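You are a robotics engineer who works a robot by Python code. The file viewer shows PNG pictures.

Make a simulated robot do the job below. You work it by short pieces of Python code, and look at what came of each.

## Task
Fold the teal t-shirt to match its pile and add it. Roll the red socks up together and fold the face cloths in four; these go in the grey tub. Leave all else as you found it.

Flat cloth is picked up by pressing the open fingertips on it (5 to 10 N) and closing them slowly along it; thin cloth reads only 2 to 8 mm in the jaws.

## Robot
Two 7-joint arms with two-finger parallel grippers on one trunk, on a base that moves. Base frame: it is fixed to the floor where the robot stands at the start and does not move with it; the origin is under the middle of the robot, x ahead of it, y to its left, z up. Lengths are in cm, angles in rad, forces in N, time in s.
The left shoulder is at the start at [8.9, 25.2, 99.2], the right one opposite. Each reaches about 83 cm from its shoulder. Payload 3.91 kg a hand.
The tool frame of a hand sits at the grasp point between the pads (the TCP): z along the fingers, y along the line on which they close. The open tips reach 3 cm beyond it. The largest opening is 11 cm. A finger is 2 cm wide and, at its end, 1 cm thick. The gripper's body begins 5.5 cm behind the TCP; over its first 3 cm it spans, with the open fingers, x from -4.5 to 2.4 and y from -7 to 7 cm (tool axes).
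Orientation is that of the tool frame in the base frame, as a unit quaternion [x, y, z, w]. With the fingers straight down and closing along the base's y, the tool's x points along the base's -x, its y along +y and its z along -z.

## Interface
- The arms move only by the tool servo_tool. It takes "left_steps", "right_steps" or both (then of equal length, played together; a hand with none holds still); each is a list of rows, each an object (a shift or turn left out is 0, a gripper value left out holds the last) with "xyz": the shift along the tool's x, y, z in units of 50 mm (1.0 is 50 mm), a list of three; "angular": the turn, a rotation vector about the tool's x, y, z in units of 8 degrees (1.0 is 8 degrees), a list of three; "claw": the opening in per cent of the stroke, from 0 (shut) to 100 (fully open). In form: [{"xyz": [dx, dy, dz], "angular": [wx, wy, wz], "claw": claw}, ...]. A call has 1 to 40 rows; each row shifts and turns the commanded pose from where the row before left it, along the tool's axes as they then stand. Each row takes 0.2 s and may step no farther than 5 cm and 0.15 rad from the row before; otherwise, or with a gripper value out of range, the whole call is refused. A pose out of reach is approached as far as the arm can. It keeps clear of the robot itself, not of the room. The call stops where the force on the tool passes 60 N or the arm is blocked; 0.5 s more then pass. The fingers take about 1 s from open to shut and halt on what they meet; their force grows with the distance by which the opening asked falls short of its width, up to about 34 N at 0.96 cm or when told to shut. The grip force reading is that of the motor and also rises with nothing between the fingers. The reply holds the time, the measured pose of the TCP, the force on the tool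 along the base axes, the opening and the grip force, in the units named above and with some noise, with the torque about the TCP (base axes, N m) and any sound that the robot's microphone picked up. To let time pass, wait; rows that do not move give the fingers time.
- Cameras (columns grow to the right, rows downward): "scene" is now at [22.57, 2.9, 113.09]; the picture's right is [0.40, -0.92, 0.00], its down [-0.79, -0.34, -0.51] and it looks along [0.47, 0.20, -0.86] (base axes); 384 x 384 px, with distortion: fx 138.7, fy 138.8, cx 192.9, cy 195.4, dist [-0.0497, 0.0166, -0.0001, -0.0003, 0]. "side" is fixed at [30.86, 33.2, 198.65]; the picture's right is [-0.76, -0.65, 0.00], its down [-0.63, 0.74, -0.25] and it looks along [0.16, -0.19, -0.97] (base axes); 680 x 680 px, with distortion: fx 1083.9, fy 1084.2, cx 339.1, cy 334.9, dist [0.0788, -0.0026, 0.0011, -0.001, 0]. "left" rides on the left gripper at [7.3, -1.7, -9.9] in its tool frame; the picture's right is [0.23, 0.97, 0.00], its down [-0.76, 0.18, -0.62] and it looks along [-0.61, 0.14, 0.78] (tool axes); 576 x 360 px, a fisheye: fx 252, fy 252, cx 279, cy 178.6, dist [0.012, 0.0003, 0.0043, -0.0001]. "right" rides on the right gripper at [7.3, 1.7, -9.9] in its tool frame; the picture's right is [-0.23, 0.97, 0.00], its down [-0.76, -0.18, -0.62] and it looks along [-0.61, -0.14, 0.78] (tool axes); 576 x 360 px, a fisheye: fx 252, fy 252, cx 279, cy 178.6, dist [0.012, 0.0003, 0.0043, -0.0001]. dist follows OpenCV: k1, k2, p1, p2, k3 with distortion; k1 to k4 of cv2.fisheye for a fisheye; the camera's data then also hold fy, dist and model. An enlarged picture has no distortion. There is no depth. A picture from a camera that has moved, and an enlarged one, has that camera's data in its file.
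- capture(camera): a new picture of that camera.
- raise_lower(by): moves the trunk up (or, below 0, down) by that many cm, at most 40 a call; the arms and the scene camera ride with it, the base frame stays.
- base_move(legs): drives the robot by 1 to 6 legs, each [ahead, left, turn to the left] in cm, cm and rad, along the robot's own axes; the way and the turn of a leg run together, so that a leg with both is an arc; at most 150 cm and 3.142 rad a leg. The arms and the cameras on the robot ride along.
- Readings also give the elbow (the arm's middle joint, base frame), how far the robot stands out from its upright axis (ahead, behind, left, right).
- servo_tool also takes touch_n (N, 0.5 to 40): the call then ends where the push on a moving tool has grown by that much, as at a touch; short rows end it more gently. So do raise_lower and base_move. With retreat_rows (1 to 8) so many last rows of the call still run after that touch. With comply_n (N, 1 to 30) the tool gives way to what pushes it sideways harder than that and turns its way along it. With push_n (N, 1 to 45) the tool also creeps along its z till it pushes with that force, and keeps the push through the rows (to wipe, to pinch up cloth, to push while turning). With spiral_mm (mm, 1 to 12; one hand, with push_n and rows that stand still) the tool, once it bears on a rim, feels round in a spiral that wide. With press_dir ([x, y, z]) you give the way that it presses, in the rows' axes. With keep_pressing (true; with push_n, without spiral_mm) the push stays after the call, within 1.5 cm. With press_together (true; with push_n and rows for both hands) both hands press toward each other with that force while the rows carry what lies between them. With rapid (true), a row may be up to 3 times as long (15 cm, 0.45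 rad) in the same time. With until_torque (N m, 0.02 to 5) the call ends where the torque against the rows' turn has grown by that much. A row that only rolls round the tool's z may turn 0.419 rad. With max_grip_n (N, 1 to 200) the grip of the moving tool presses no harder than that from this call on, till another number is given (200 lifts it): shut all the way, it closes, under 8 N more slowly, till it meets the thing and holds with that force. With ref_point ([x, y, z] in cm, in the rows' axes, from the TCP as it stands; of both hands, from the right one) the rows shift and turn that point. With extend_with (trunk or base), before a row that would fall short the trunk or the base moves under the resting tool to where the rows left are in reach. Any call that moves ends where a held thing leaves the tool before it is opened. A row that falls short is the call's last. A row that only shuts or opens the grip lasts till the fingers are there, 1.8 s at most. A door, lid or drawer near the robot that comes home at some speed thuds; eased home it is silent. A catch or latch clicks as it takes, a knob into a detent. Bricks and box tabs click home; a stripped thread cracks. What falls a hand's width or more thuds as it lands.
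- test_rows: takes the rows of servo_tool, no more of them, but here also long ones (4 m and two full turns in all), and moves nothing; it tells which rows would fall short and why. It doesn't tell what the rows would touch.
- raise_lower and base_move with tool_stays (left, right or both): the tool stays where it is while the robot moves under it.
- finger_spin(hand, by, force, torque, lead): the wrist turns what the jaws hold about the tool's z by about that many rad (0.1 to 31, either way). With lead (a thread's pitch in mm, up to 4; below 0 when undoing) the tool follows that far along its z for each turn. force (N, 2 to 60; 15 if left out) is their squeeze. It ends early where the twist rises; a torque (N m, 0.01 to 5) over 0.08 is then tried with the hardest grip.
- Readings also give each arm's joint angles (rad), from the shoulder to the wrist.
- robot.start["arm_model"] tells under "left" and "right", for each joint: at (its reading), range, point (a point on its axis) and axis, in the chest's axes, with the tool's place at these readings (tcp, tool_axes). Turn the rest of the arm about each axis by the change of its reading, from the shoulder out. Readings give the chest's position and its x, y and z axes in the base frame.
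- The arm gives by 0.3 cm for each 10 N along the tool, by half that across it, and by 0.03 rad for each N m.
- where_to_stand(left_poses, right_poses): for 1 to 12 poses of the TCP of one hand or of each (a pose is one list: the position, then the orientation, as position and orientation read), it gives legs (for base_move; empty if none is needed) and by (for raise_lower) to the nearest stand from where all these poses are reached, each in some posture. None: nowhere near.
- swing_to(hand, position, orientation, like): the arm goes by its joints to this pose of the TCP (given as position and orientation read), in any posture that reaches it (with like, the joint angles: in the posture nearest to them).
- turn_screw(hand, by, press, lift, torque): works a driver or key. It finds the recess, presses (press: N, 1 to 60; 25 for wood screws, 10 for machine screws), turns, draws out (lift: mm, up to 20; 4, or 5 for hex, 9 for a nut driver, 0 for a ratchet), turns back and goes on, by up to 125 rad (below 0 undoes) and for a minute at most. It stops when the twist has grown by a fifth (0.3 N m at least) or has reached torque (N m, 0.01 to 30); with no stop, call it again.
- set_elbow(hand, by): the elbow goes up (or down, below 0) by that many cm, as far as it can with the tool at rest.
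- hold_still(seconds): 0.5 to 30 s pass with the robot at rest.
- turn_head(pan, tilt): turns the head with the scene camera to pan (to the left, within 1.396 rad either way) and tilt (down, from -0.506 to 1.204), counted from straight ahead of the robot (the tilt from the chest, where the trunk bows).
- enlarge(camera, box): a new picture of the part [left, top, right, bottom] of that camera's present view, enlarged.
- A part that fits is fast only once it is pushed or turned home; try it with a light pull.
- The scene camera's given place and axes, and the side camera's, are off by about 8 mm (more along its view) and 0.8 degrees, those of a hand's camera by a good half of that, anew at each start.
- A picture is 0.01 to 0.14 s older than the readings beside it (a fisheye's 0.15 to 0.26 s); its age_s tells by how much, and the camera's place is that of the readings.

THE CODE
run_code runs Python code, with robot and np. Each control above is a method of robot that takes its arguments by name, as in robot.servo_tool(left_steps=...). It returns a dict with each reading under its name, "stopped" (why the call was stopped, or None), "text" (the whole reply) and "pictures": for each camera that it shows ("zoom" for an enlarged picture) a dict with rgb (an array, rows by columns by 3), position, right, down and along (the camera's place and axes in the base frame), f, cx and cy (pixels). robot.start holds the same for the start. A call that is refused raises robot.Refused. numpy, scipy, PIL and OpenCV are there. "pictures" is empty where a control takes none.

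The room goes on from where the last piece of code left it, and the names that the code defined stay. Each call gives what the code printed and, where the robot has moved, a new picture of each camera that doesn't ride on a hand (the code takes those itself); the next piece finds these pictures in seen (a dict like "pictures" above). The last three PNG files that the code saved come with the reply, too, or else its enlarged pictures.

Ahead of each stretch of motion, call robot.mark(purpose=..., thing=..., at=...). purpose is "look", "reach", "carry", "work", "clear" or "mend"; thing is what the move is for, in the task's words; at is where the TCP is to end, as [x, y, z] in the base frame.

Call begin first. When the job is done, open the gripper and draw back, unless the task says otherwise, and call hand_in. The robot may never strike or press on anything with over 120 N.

Request:
begin()

```text
The code runs in /workdir/runs/start0.
time: 0.0
left_position: [44.17, 16.1, 93.5]
left_orientation: [-0.001, 1.0, -0.004, 0.0]
left_ft_force: [0.0, 0.0, 0.0]
left_ft_torque: [0.0, 0.0, 0.0]
left_finger_gap: 10.99
left_grip_force: 0.1
left_joint angles: [2.525, 0.73, -1.527, 2.039, 1.908, -1.681, 1.337]
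left_elbow: [34.28, 45.12, 107.9]
right_position: [55.16, -22.55, 97.52]
right_orientation: [0.002, 1.0, -0.003, -0.003]
right_ft_force: [0.0, 0.0, 0.0]
right_ft_torque: [0.0, 0.0, 0.0]
right_finger_gap: 10.99
right_grip_force: 0.1
right_joint angles: [2.651, 0.689, -1.707, 1.571, 1.918, -1.73, 0.89]
right_elbow: [33.89, -44.09, 110.91]
trunk travel left (down, up): [-25.1, 26.3]
robot x, y, heading: [0.0, -0.05, 0.003]
stands out: [60.0, 32.0, 51.0, 51.0]
chest position: [7.3, -0.01, 100.41]
chest axes: [[0.8075, 0.0, -0.5899], [0.0, 1.0, 0.0], [0.5899, 0.0, 0.8075]]
head pan, tilt: [0.408, 1.033]
at 0 s; pictures: scene, side
```

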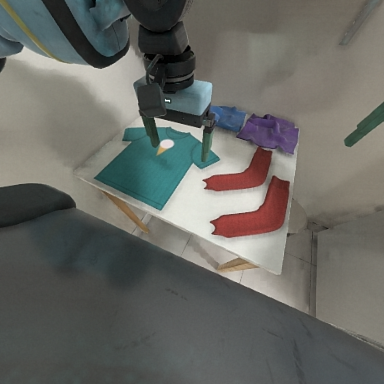

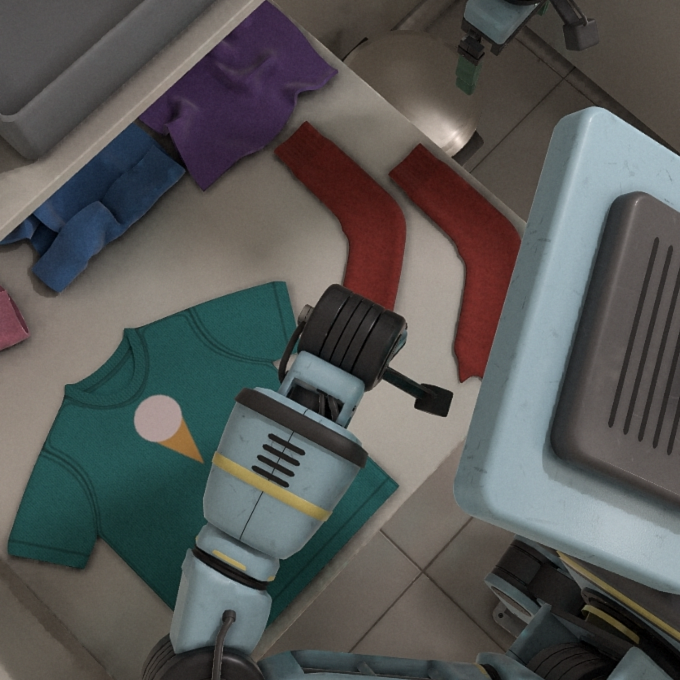

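```python
import numpy as np, cv2, json
from PIL import Image
print(robot.start.keys())
print(robot.start['arm_model'])
for k,v in robot.start['pictures'].items():
    print(k,{a:(b if a!='rgb' else b.shape) for a,b in v.items()})
l=robot.capture(camera='left'); r=robot.capture(camera='right')
print(l['text'])
for n,d in (('left',l),('right',r)):
    p=d['pictures'][n]; print(n,{a:(b if a!='rgb' else b.shape) for a,b in p.items()})
    Image.fromarray(p['rgb']).resize((1152,720),Image.LANCZOS).save(n+'.png')
z=robot.enlarge(camera='scene',box=[60,60,320,320])
p=z['pictures']['zoom'];print({a:(b if a!='rgb' else b.shape) for a,b in p.items()})
Image.fromarray(p['rgb']).save('z.png')
```

```text
dict_keys(['stopped', 'text', 'time', 'left_position', 'left_orientation', 'left_ft_force', 'left_ft_torque', 'left_finger_gap', 'left_grip_force', 'left_joint angles', 'left_elbow', 'right_position', 'right_orientation', 'right_ft_force', 'right_ft_torque', 'right_finger_gap', 'right_grip_force', 'right_joint angles', 'right_elbow', 'trunk travel left (down, up)', 'robot x, y, heading', 'stands out', 'chest position', 'chest axes', 'head pan, tilt', 'pictures', 'arm_model'])
{'left': {'at': [2.52549, 0.72955, -1.52716, 2.03854, 1.90747, -1.68128, 1.33657], 'range': [[-1.15192, 2.96706], [-0.40143, 2.56563], [-2.56563, 2.56563], [0.03491, 2.51327], [-2.86234, 2.86234], [-2.00713, 2.00713], [-3.00197, 3.00197]], 'point': [[2.0, 18.2, 0.0], [2.0, 25.2, 0.0], [6.3, 31.86, 6.07], [17.38, 45.15, 21.95], [20.17, 36.44, 26.64], [22.62, 16.28, 31.52], [25.87, 16.23, 27.08]], 'axis': [[0.0, -1.0, 0.0], [-0.8161, 0.0, 0.5779], [-0.4308, -0.6666, -0.6083], [0.8321, -0.0325, -0.5537], [-0.1176, 0.9653, -0.2334], [-0.7864, -0.234, -0.5716], [-0.5897, 0.0092, 0.8076]], 'slides': [False, False,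 False, False, False, False, False], 'tcp': [33.83, 16.1, 16.17], 'tool_axes': [[-0.8076, -0.002, -0.5897], [0.0038, 1.0, -0.0086], [0.5897, -0.0092, -0.8076]]}, 'right': {'at': [2.6515, 0.68853, -1.70676, 1.57132, 1.91864, -1.73032, 0.89012], 'range': [[-1.15192, 2.96706], [-0.40143, 2.56563], [-2.56563, 2.56563], [0.03491, 2.51327], [-2.86234, 2.86234], [-2.00713, 2.00713], [-3.00197, 3.00197]], 'point': [[2.0, -18.2, 0.0], [2.0, -25.2, 0.0], [5.63, -31.54, 6.8], [15.34, -44.05, 24.15], [20.52, -38.43, 31.02], [29.21, -22.45, 41.28], [32.43, -22.47, 36.82]], 'axis': [[0.0, -1.0, 0.0], [0.8823, 0.0, -0.4707], [0.3635, -0.6354, 0.6813], [-0.8336, 0.1047, 0.5424], [0.4158, 0.7654, 0.4913], [0.6261, -0.6327, 0.4558], [0.5852, -0.005, -0.8109]], 'slides': [False, False, False, False, False, False, False], 'tcp': [40.33, -22.54, 25.88], 'tool_axes': [[-0.8108, 0.0043, -0.5852], [0.0064, 1.0, -0.0016], [0.5852, -0.005, -0.8109]]}}
scene {'position': array([ 22.57,   2.9 , 113.09]), 'right': array([ 0.3974, -0.9176,  0.    ]), 'down': array([-0.7885, -0.3415, -0.5115]), 'along': array([ 0.4694,  0.2033, -0.8593]), 'f': 138.7, 'cx': 192.9, 'cy': 195.4, 'fy': 138.8, 'dist': array([-0.0497,  0.0166, -0.0001, -0.0003,  0.    ]), 'model': 'radial', 'age_s': 0.03, 'rgb': (384, 384, 3)}
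right {'position': array([ 47.86, -20.7 , 107.5 ]), 'right': array([ 0.232 ,  0.9728, -0.007 ]), 'down': array([ 0.7643, -0.1778,  0.6198]), 'along': array([ 0.6016, -0.1491, -0.7847]), 'f': 252.0, 'cx': 279.0, 'cy': 178.6, 'fy': 252.0, 'dist': array([ 0.012 ,  0.0003,  0.0043, -0.0001]), 'model': 'fisheye', 'age_s': 0.174, 'rgb': (360, 576, 3)}
left {'position': array([ 36.95,  14.44, 103.47]), 'right': array([-0.2282,  0.9736, -0.0097]), 'down': array([0.7615, 0.1847, 0.6214]), 'along': array([ 0.6066,  0.1345, -0.7835]), 'f': 252.0, 'cx': 279.0, 'cy': 178.6, 'fy': 252.0, 'dist': array([ 0.012 ,  0.0003,  0.0043, -0.0001]), 'model': 'fisheye', 'age_s': 0.211, 'rgb': (360, 576, 3)}
side {'position': array([ 30.86,  33.2 , 198.65]), 'right': array([-0.7604, -0.6494,  0.    ]), 'down': array([-0.6295,  0.7371, -0.2458]), 'along': array([ 0.1596, -0.1869, -0.9693]), 'f': 1083.9, 'cx': 339.1, 'cy': 334.9, 'fy': 1084.2, 'dist': array([ 0.0788, -0.0026,  0.0011, -0.001 ,  0.    ]), 'model': 'radial', 'age_s': 0.039, 'rgb': (680, 680, 3)}
taken
left {'position': array([ 36.95,  14.44, 103.47]), 'right': array([-0.2282,  0.9736, -0.0097]), 'down': array([0.7615, 0.1847, 0.6214]), 'along': array([ 0.6066,  0.1345, -0.7835]), 'f': 252.0, 'cx': 279.0, 'cy': 178.6, 'fy': 252.0, 'dist': array([ 0.012 ,  0.0003,  0.0043, -0.0001]), 'model': 'fisheye', 'age_s': 0.211, 'rgb': (360, 576, 3)}
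right {'position': array([ 47.86, -20.7 , 107.5 ]), 'right': array([ 0.232 ,  0.9728, -0.007 ]), 'down': array([ 0.7643, -0.1778,  0.6198]), 'along': array([ 0.6016, -0.1491, -0.7847]), 'f': 252.0, 'cx': 279.0, 'cy': 178.6, 'fy': 252.0, 'dist': array([ 0.012 ,  0.0003,  0.0043, -0.0001]), 'model': 'fisheye', 'age_s': 0.174, 'rgb': (360, 576, 3)}
{'position': array([ 22.57,   2.9 , 113.09]), 'right': array([ 0.3974, -0.9176,  0.    ]), 'down': array([-0.7885, -0.3415, -0.5115]), 'along': array([ 0.4694,  0.2033, -0.8593]), 'f': 197.6, 'cx': 195.8, 'cy': 199.7, 'age_s': 0.03, 'rgb': (384, 384, 3)}
at 0 s; pictures: left.png, right.png, z.png
```

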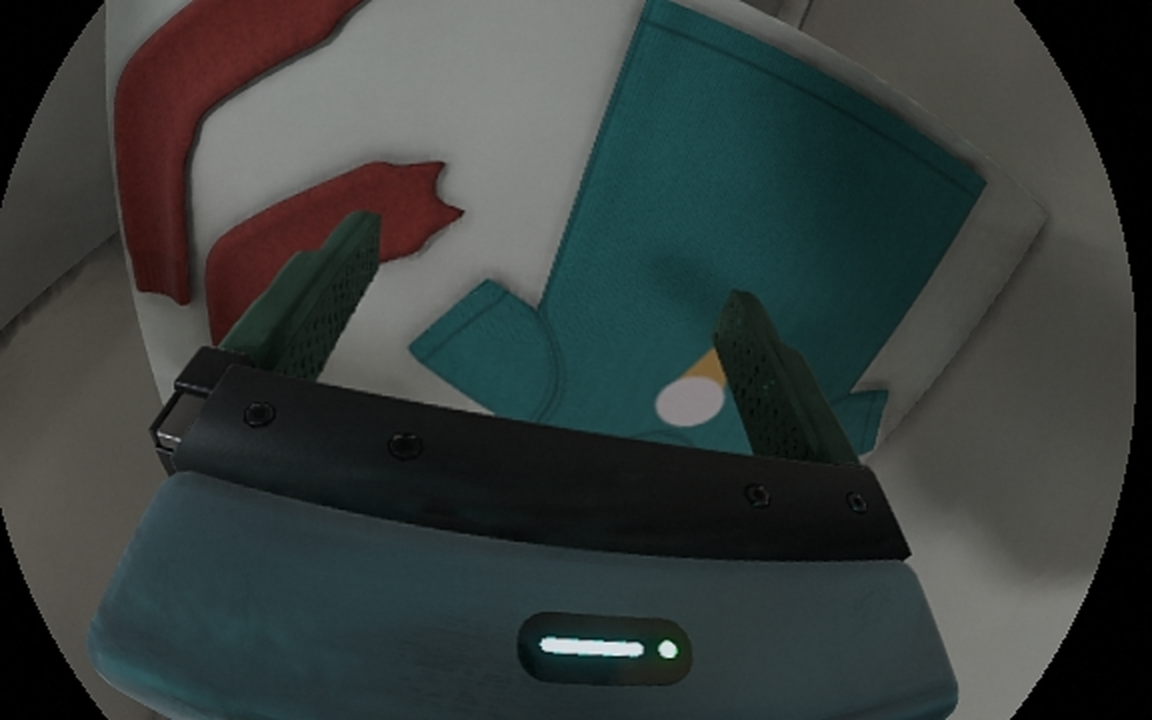

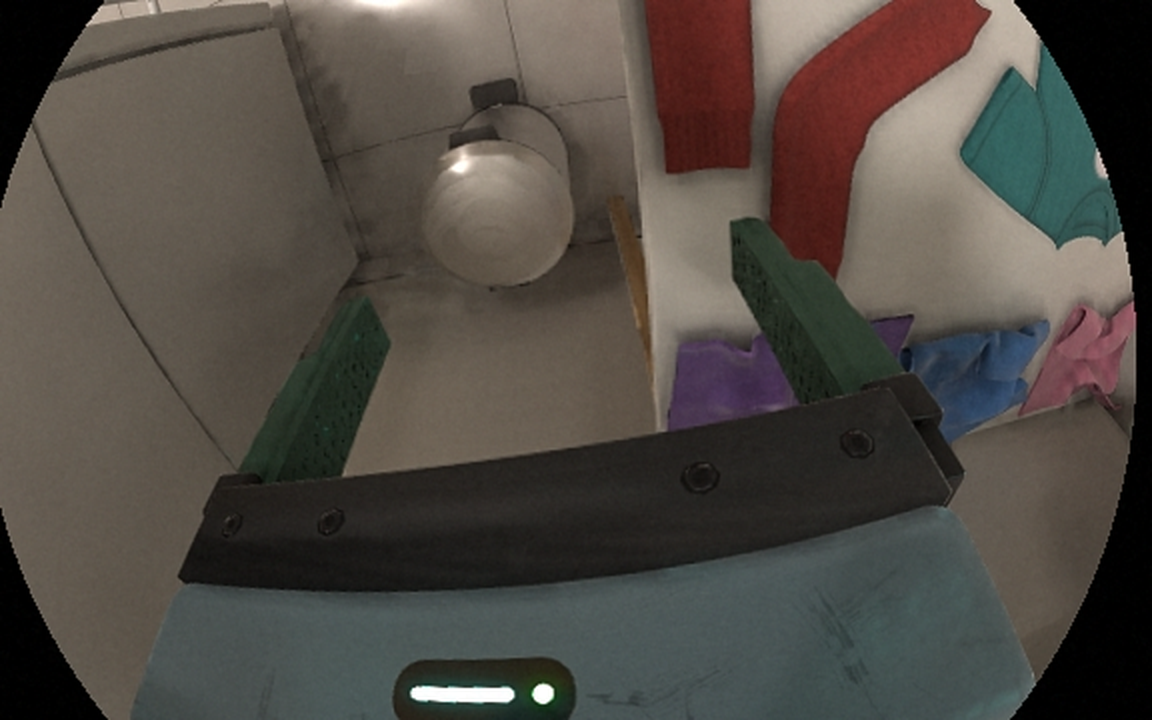

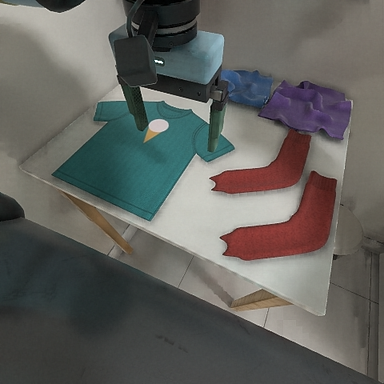

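```python
robot.mark(purpose='look',thing='pile of t-shirts and grey tub',at=[44.17,16.1,93.5])
r=robot.turn_head(pan=0.35,tilt=0.0)
print(r['text'])
p=robot.capture(camera='scene')['pictures']['scene']
Image.fromarray(p['rgb']).resize((1152,1152),Image.LANCZOS).save('s.png')
```

```text
time: 1.7
left_position: [44.17, 16.1, 93.51]
left_orientation: [-0.001, 1.0, -0.004, 0.0]
left_ft_force: [0.0, 0.1, 0.0]
left_ft_torque: [-0.01, 0.01, 0.0]
left_finger_gap: 10.99
left_grip_force: 0.0
left_joint angles: [2.525, 0.73, -1.527, 2.039, 1.908, -1.681, 1.337]
left_elbow: [34.28, 45.12, 107.9]
right_position: [55.16, -22.55, 97.52]
right_orientation: [0.002, 1.0, -0.003, -0.003]
right_ft_force: [-0.2, -0.1, -0.1]
right_ft_torque: [0.02, -0.02, 0.0]
right_finger_gap: 10.99
right_grip_force: 0.1
right_joint angles: [2.651, 0.689, -1.707, 1.571, 1.918, -1.73, 0.89]
right_elbow: [33.89, -44.09, 110.91]
trunk travel left (down, up): [-25.1, 26.3]
robot x, y, heading: [0.0, -0.05, 0.003]
stands out: [60.0, 32.0, 51.0, 51.0]
chest position: [7.3, -0.01, 100.41]
chest axes: [[0.8075, 0.0, -0.5899], [0.0, 1.0, 0.0], [0.5899, 0.0, 0.8075]]
head pan, tilt: [0.353, 0.0]
at 2 s; pictures: scene, side, s.png
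```

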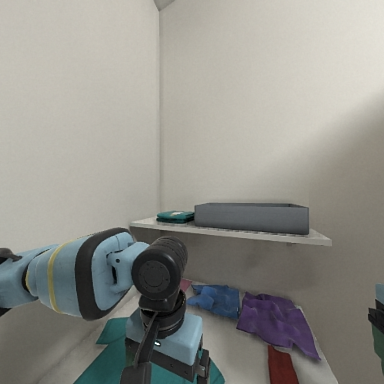

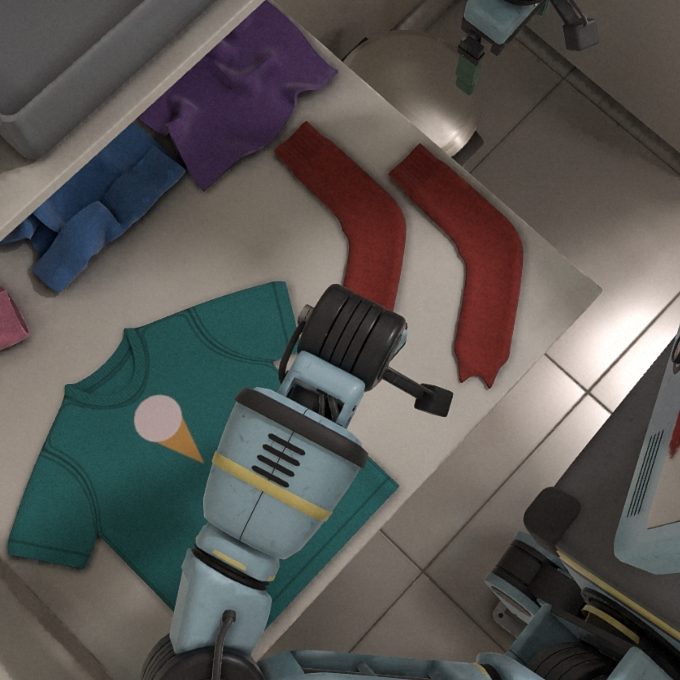

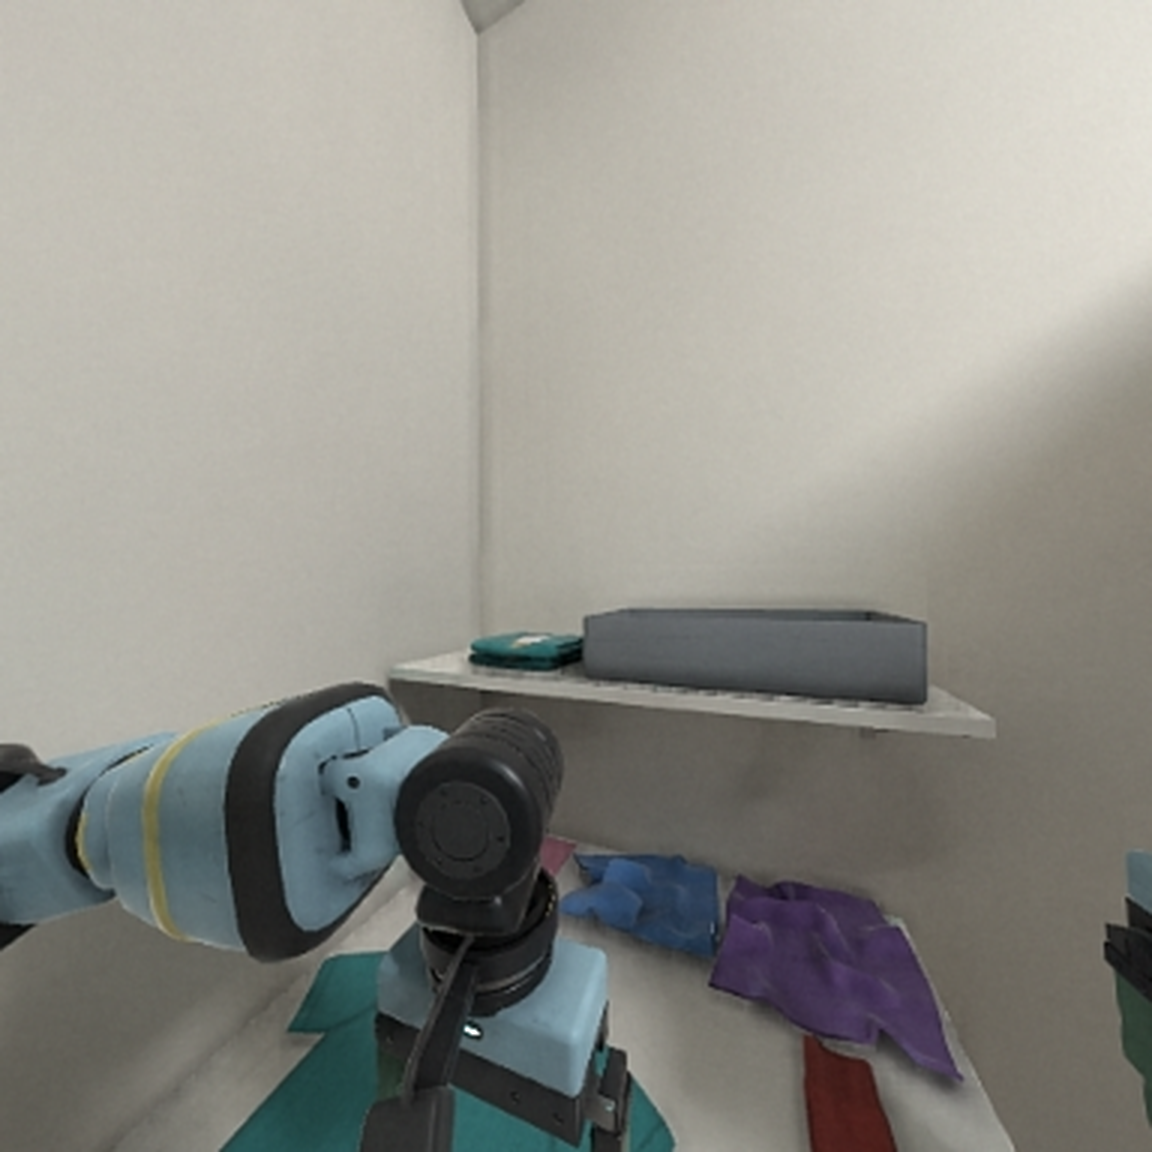

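```python
import pickle
def cam(p): return {a:b for a,b in p.items() if a!='rgb'}
P0={k:v for k,v in robot.start['pictures'].items()}
P1=dict(seen)
z1=robot.enlarge(camera='scene',box=[145,185,209,249])['pictures']['zoom']
z2=robot.enlarge(camera='scene',box=[170,260,330,384])['pictures']['zoom']
z3=robot.enlarge(camera='scene',box=[120,120,340,340])['pictures']['zoom']
for i,z in enumerate((z1,z2,z3)):
    im=Image.fromarray(z['rgb']); print(im.size, cam(z)); im.resize((im.width*3,im.height*3),Image.LANCZOS).save(f'z{i}.png')
print(cam(P1['scene']))
```

```text
(384, 384) {'position': array([ 25.32,   3.47, 122.95]), 'right': array([ 0.3451, -0.9386,  0.    ]), 'down': array([ 3.e-04,  1.e-04, -1.e+00]), 'along': array([9.386e-01, 3.451e-01, 3.000e-04]), 'f': 822.6, 'cx': 287.5, 'cy': 62.1, 'age_s': 0.017}
(384, 384) {'position': array([ 25.32,   3.47, 122.95]), 'right': array([ 0.3451, -0.9386,  0.    ]), 'down': array([ 3.e-04,  1.e-04, -1.e+00]), 'along': array([9.386e-01, 3.451e-01, 3.000e-04]), 'f': 320.8, 'cx': 54.5, 'cy': -83.5, 'age_s': 0.017}
(384, 384) {'position': array([ 25.32,   3.47, 122.95]), 'right': array([ 0.3451, -0.9386,  0.    ]), 'down': array([ 3.e-04,  1.e-04, -1.e+00]), 'along': array([9.386e-01, 3.451e-01, 3.000e-04]), 'f': 233.1, 'cx': 126.9, 'cy': 131.7, 'age_s': 0.017}
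{'position': array([ 25.32,   3.47, 122.95]), 'right': array([ 0.3451, -0.9386,  0.    ]), 'down': array([ 3.e-04,  1.e-04, -1.e+00]), 'along': array([9.386e-01, 3.451e-01, 3.000e-04]), 'f': 138.7, 'cx': 192.9, 'cy': 195.4, 'fy': 138.8, 'dist': array([-0.0497,  0.0166, -0.0001, -0.0003,  0.    ]), 'model': 'radial', 'age_s': 0.017}
at 2 s; pictures: z0.png, z1.png, z2.png
```

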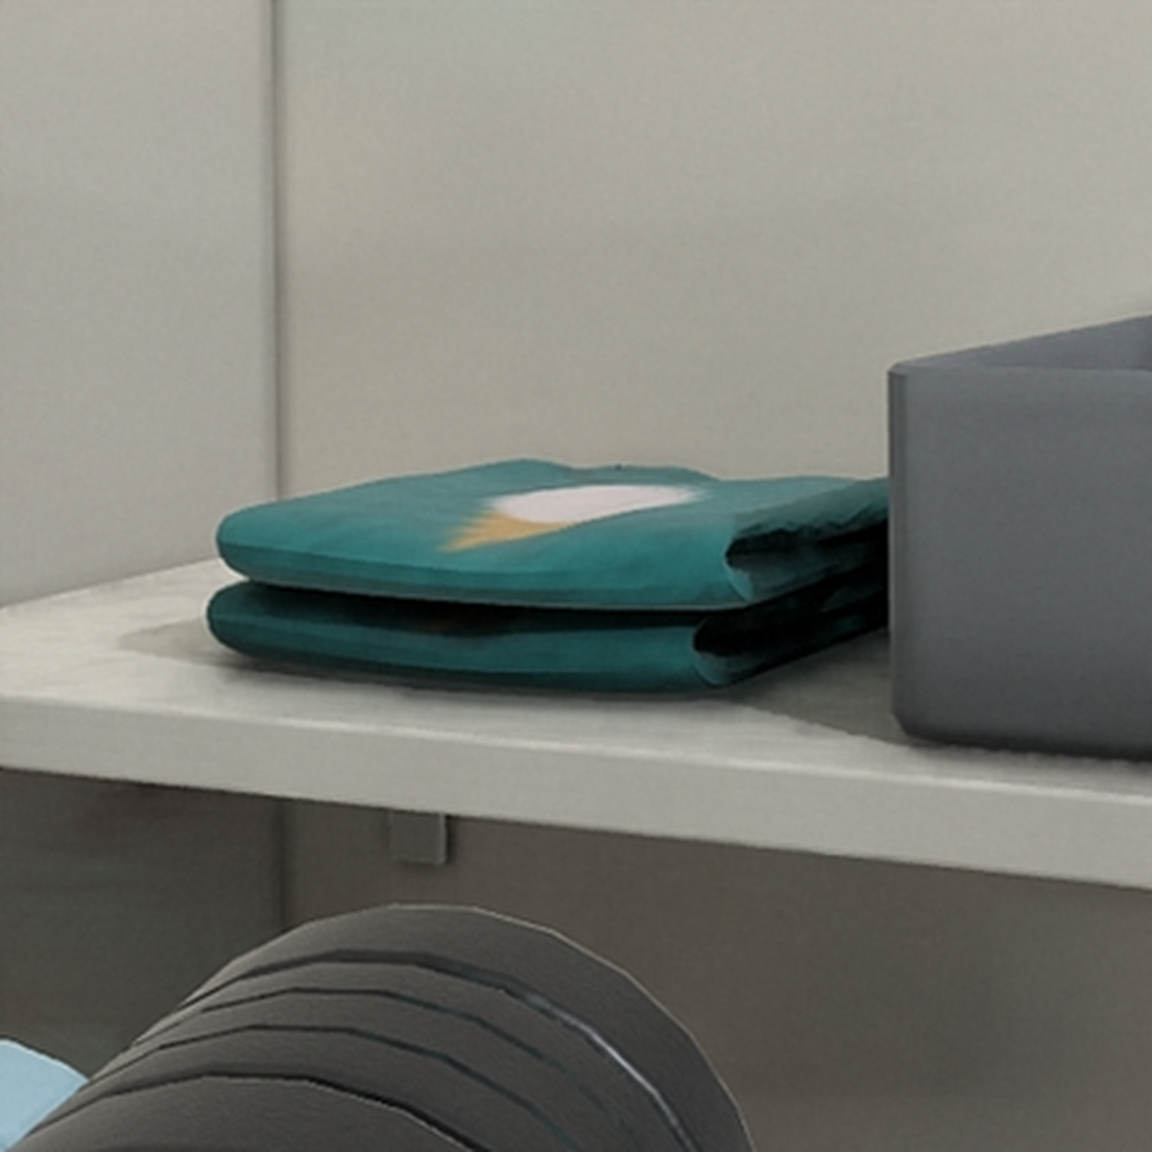

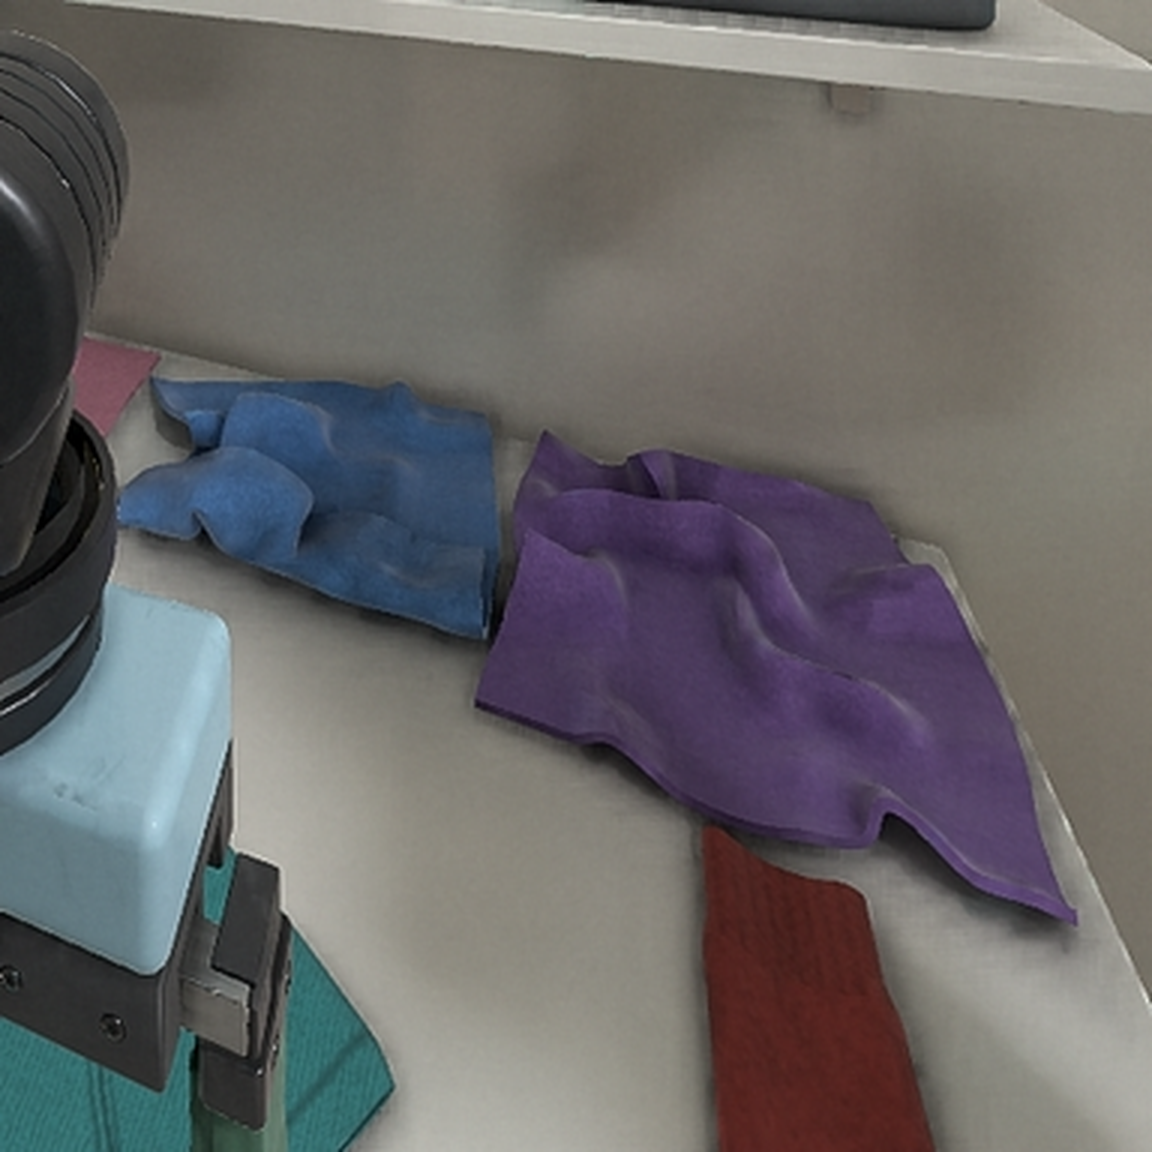

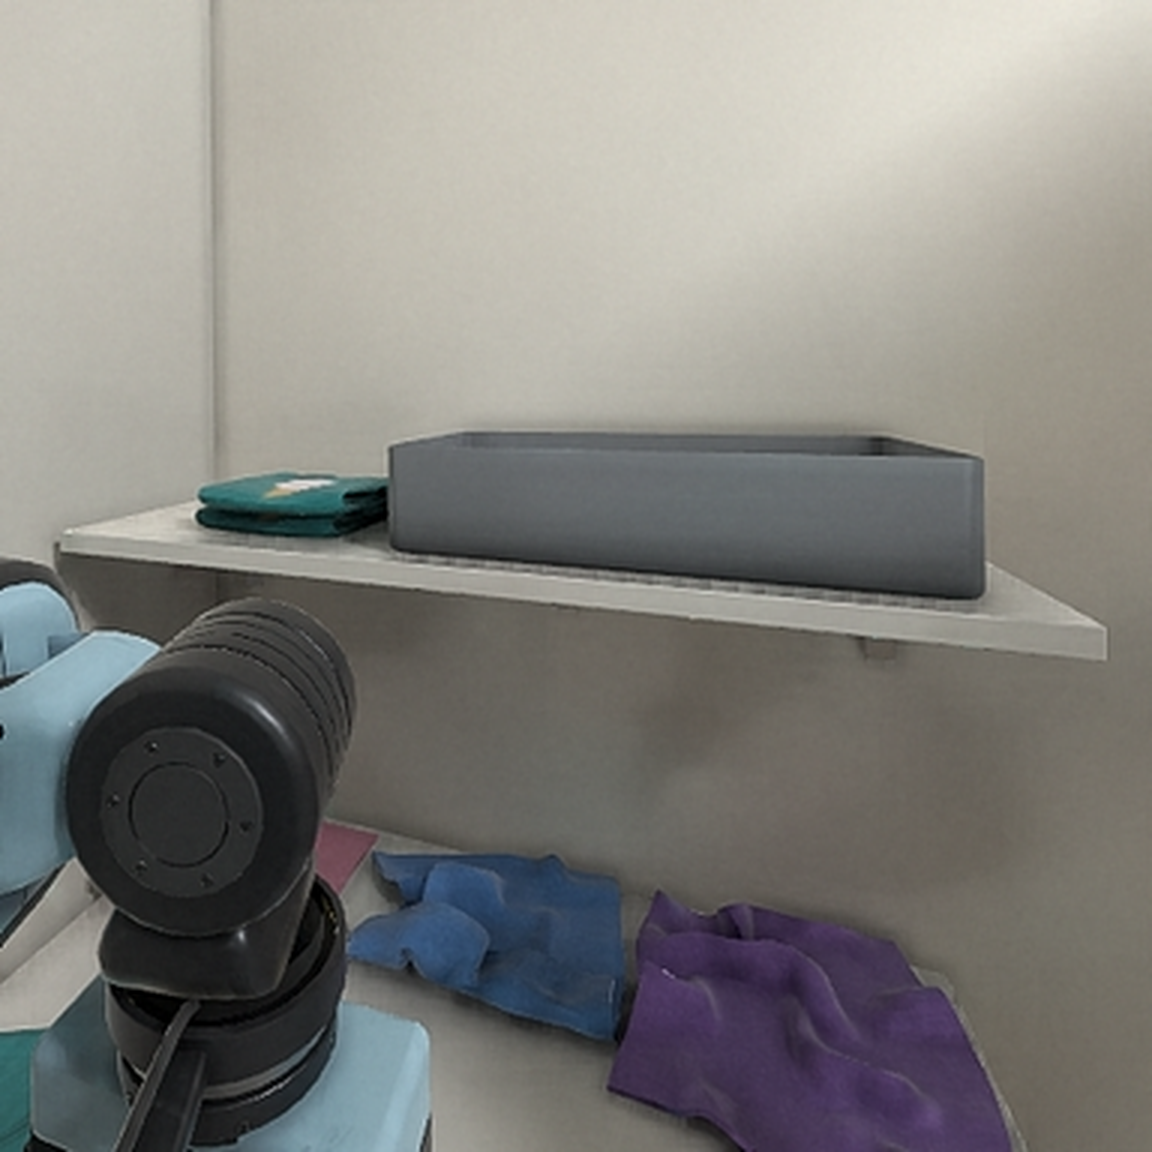

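```python
lib='''
import numpy as np, cv2
from PIL import Image, ImageDraw
from scipy.spatial.transform import Rotation as Rot, Slerp
def Kof(p): return np.array([[p['f'],0,p['cx']],[0,p.get('fy',p['f']),p['cy']],[0,0,1.]])
def Rof(p): return np.array([p['right'],p['down'],p['along']],float)
def ray(p,u,v):
    pt=np.array([[[u,v]]],float);K=Kof(p);m=p.get('model')
    if m=='fisheye':
        x=(u-K[0,2])/K[0,0];y=(v-K[1,2])/K[1,1];rd=np.hypot(x,y);th=rd;k=p['dist']
        for _ in range(20): th=rd/(1+k[0]*th**2+k[1]*th**4+k[2]*th**6+k[3]*th**8)
        d=np.array([np.sin(th)*x/(rd+1e-12),np.sin(th)*y/(rd+1e-12),np.cos(th)])
    elif m=='radial':
        n=cv2.undistortPointsIter(pt,K,np.array(p['dist'],float),None,None,(3,100,1e-9))[0,0]; d=np.array([n[0],n[1],1])
    else: d=np.array([(u-K[0,2])/K[0,0],(v-K[1,2])/K[1,1],1])
    d=Rof(p).T@d; return np.array(p['position'],float),d/np.linalg.norm(d)
def onz(p,u,v,z):
    o,d=ray(p,u,v); return o+d*(z-o[2])/d[2]
def proj(p,X):
    X=np.asarray(X,float); c=(X-np.array(p['position']))@Rof(p).T; K=Kof(p);m=p.get('model')
    if m=='fisheye':
        r=np.hypot(c[...,0],c[...,1]);th=np.arctan2(r,c[...,2]);k=p['dist']
        td=th*(1+k[0]*th**2+k[1]*th**4+k[2]*th**6+k[3]*th**8);x=td*c[...,0]/(r+1e-12);y=td*c[...,1]/(r+1e-12)
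    else:
        zz=np.where(c[...,2]>1e-3,c[...,2],1e-3);x=c[...,0]/zz;y=c[...,1]/zz
        if m=='radial':
            k1,k2,p1,p2,k3=p['dist'];r2=x*x+y*y;s=1+k1*r2+k2*r2*r2+k3*r2**3
            x,y=x*s+2*p1*x*y+p2*(r2+2*x*x),y*s+p1*(r2+2*y*y)+2*p2*x*y
    return np.stack([K[0,0]*x+K[0,2],K[1,1]*y+K[1,2]],-1)
def tri(obs):
    A=np.zeros((3,3));b=np.zeros(3);rs=[ray(*o) for o in obs]
    for o,d in rs: M=np.eye(3)-np.outer(d,d);A+=M;b+=M@o
    X=np.linalg.solve(A,b); return X,[round(float(np.linalg.norm(np.cross(X-o,d))),2) for o,d in rs]
def ortho(p,z,xr=(20,95),yr=(-25,70),s=12,grid=True,gain=1.0,marks=(),step=5):
    # picture: up = +x, left = +y
    H=int((xr[1]-xr[0])*s);W=int((yr[1]-yr[0])*s)
    xs=xr[1]-(np.arange(H)+.5)/s;ys=yr[1]-(np.arange(W)+.5)/s
    X=np.stack([np.repeat(xs[:,None],W,1),np.repeat(ys[None],H,0),np.full((H,W),float(z))],-1)
    uv=proj(p,X).astype(np.float32)
    im=cv2.remap(np.ascontiguousarray(p['rgb']),uv[...,0],uv[...,1],cv2.INTER_CUBIC)
    im=np.clip(im.astype(float)*gain,0,255).astype(np.uint8)
    if grid:
        ov=im.copy()
        for x in range(int(np.ceil(xr[0]/step))*step,int(xr[1])+1,step):
            r=int((xr[1]-x)*s);cv2.line(ov,(0,r),(W,r),(255,255,0),1)
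        for y in range(int(np.ceil(yr[0]/step))*step,int(yr[1])+1,step):
            c=int((yr[1]-y)*s);cv2.line(ov,(c,0),(c,H),(255,255,0),1)
        im=cv2.addWeighted(ov,.25,im,.75,0)
        for x in range(int(np.ceil(xr[0]/step))*step,int(xr[1])+1,step):
            cv2.putText(im,str(x),(2,int((xr[1]-x)*s)-2),0,.45,(255,255,0),1)
        for y in range(int(np.ceil(yr[0]/step))*step,int(yr[1])+1,step):
            cv2.putText(im,str(y),(int((yr[1]-y)*s)+2,12),0,.45,(255,255,0),1)
    for m in marks: cv2.circle(im,(int((yr[1]-m[1])*s),int((xr[1]-m[0])*s)),4,(255,0,255),-1)
    return im
def save(im,n,k=1):
    im=Image.fromarray(im)
    if k!=1: im=im.resize((int(im.width*k),int(im.height*k)),Image.LANCZOS)
    im.save(n)
'''
open('lib.py','w').write(lib); exec(lib)
np.set_printoptions(precision=2,suppress=True)
S=P0['side'];L=P0['left'];R=P0['right'];C=P0['scene']
print('ice tip',tri([(S,203,463),(C,156.5,155)]))
print('sleeve R corner',tri([(S,286,281),(L,409/2,348/2),(R,961/2,153/2)]))
print('hem R corner',tri([(S,399,486),(L,648/2,0),(C,162,210)]))
print('sock cuff',tri([(S,389,175),(L,188/2,304/2),(R,750/2,167/2)]))
print('sock cuff2',tri([(S,420,143),(L,138/2,291/2),(R,667/2,173/2)]))
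print('purple corner',tri([(S,204,191),(R,914/2,315/2),(P1['scene'],236.5,328)]))
print('table corner',tri([(P1['side'],602,289),(C,281,275)]))
```

```text
ice tip (array([52.97, 30.86, 76.81]), [0.07, 0.07])
sleeve R corner (array([60.39,  8.44, 75.03]), [0.07, 0.26, 0.2])
hem R corner (array([34.77, 18.39, 75.26]), [0.21, 0.1, 0.14])
sock cuff (array([ 59.71, -10.15,  75.52]), [0.42, 0.43, 0.36])
sock cuff2 (array([ 59.44, -15.85,  75.4 ]), [0.38, 0.48, 0.5])
purple corner (array([75.58,  5.81, 75.06]), [0.51, 0.22, 0.62])
table corner (array([ 30.87, -14.74,  77.63]), [0.65, 0.65])
at 2 s; pictures: none, as the robot has not moved
```

```python
save(ortho(P1['side'],75.2,xr=(25,100),yr=(-25,65),gain=1.3),'a.png')
save(ortho(L,75.2,xr=(25,100),yr=(-25,65),gain=1.6),'b.png')
save(ortho(P1['scene'],75.2,xr=(25,110),yr=(-25,75),gain=1.3,s=11),'c.png')
```

```text
at 2 s; pictures: a.png, b.png, c.png
```

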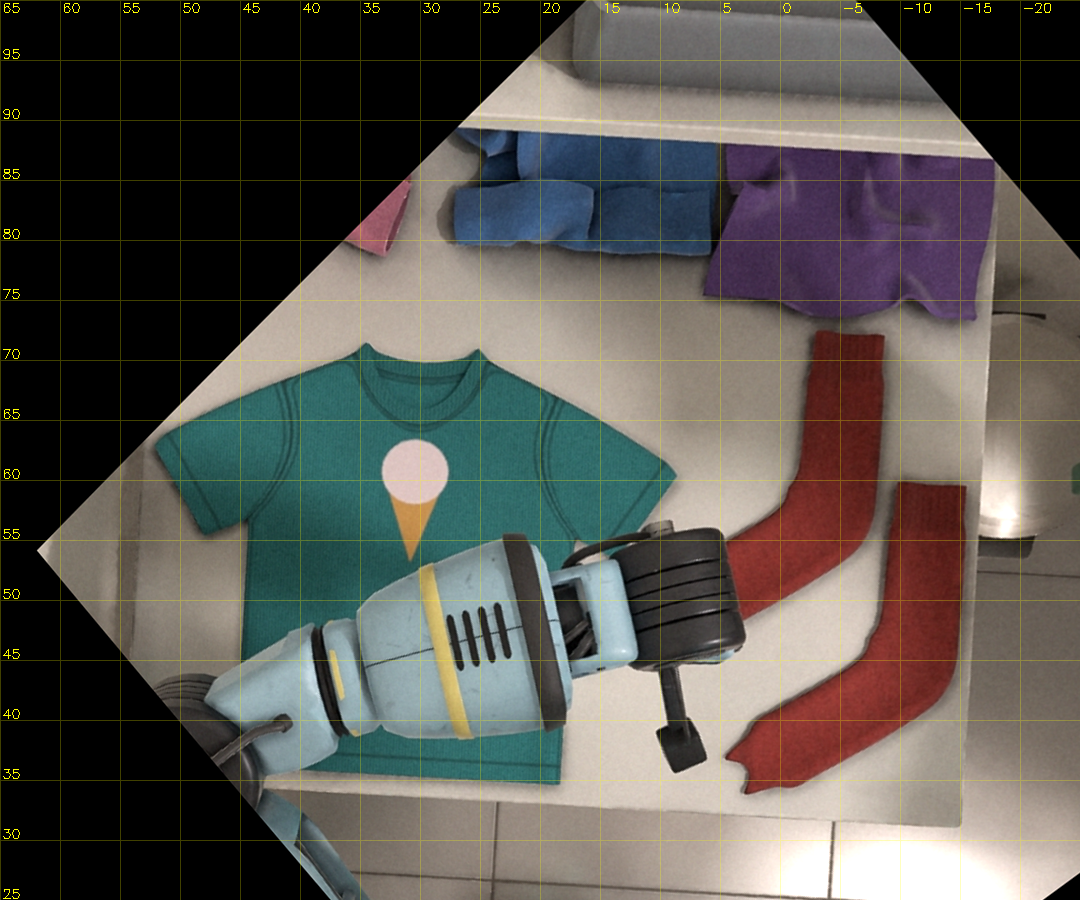

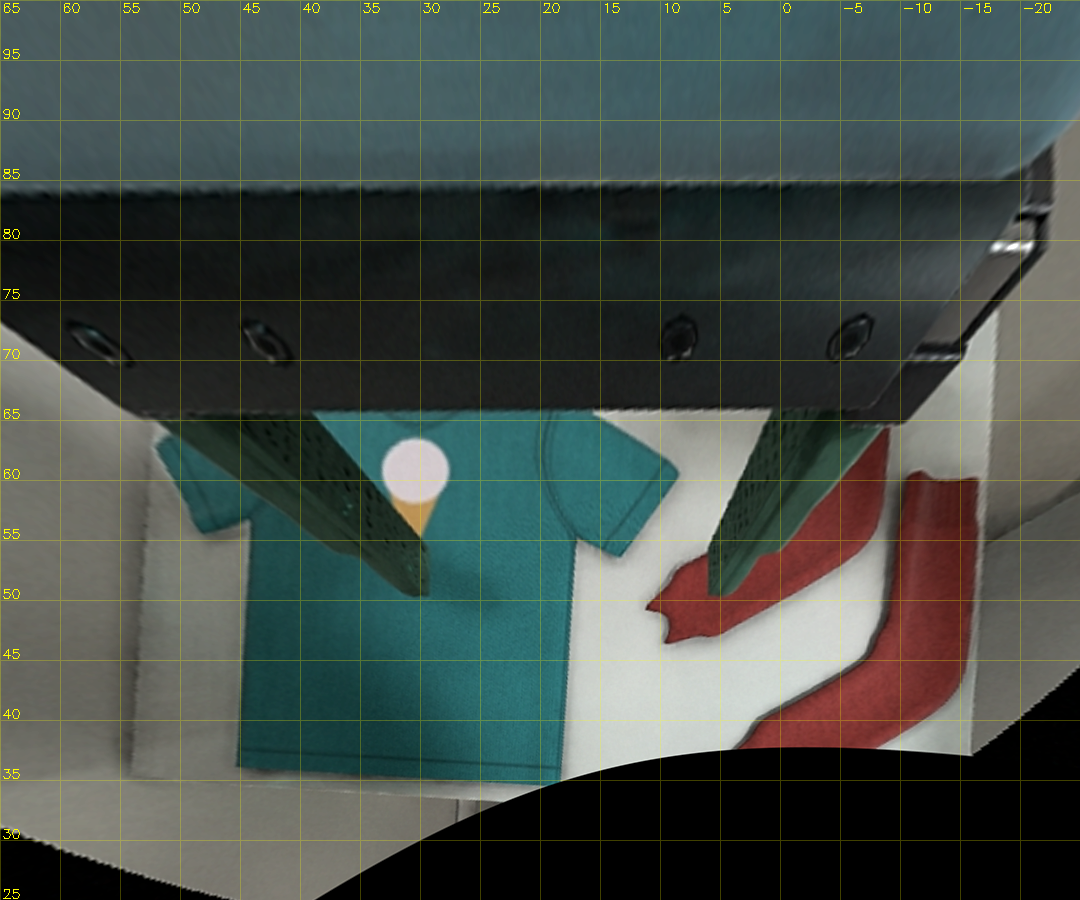

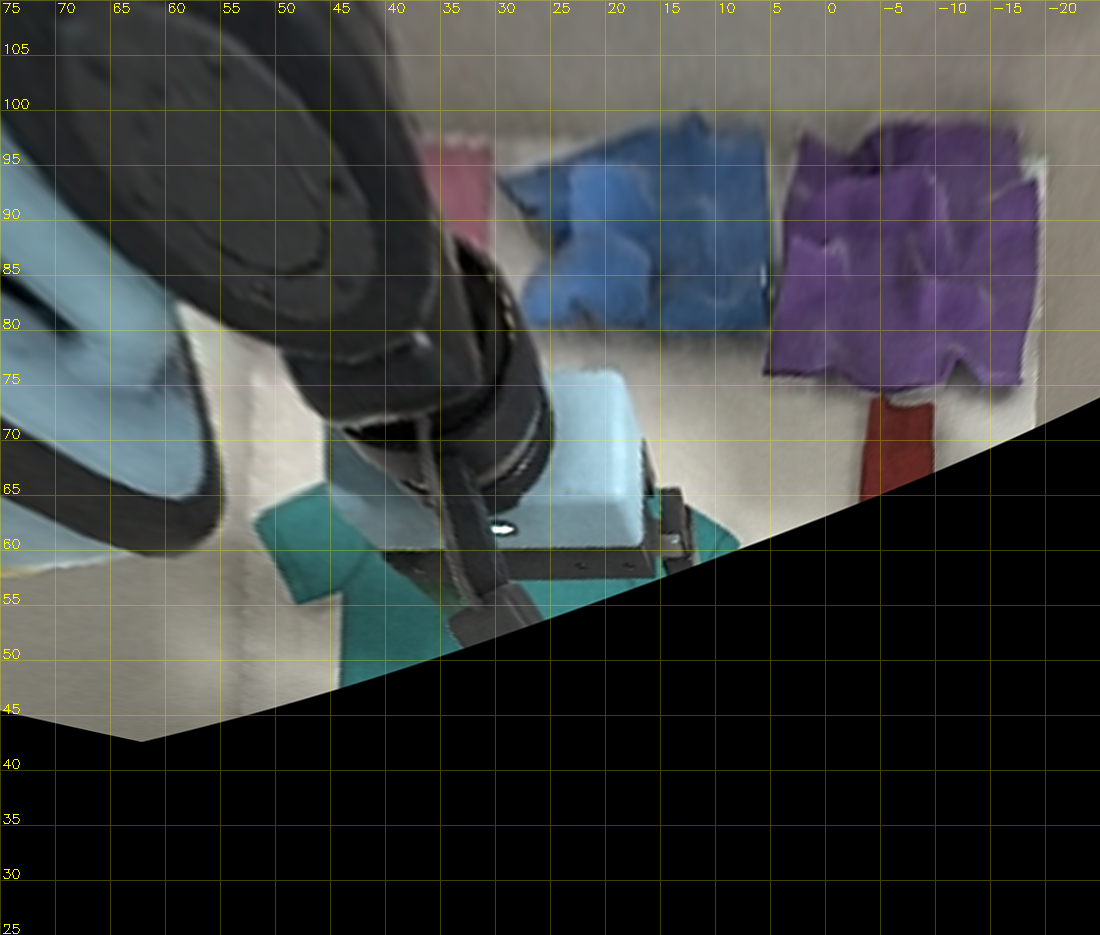

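```python
a=robot.enlarge(camera='side',box=[0,0,340,340])['pictures']['zoom']
b=robot.enlarge(camera='side',box=[0,260,340,600])['pictures']['zoom']
c=robot.enlarge(camera='side',box=[250,100,550,400])['pictures']['zoom']
save(a['rgb'],'a.png',1.5);save(b['rgb'],'b.png',1.5);save(c['rgb'],'c.png',1.5)
ZA=a;print(a['rgb'].shape)
```

```text
(680, 680, 3)
at 2 s; pictures: a.png, b.png, c.png
```

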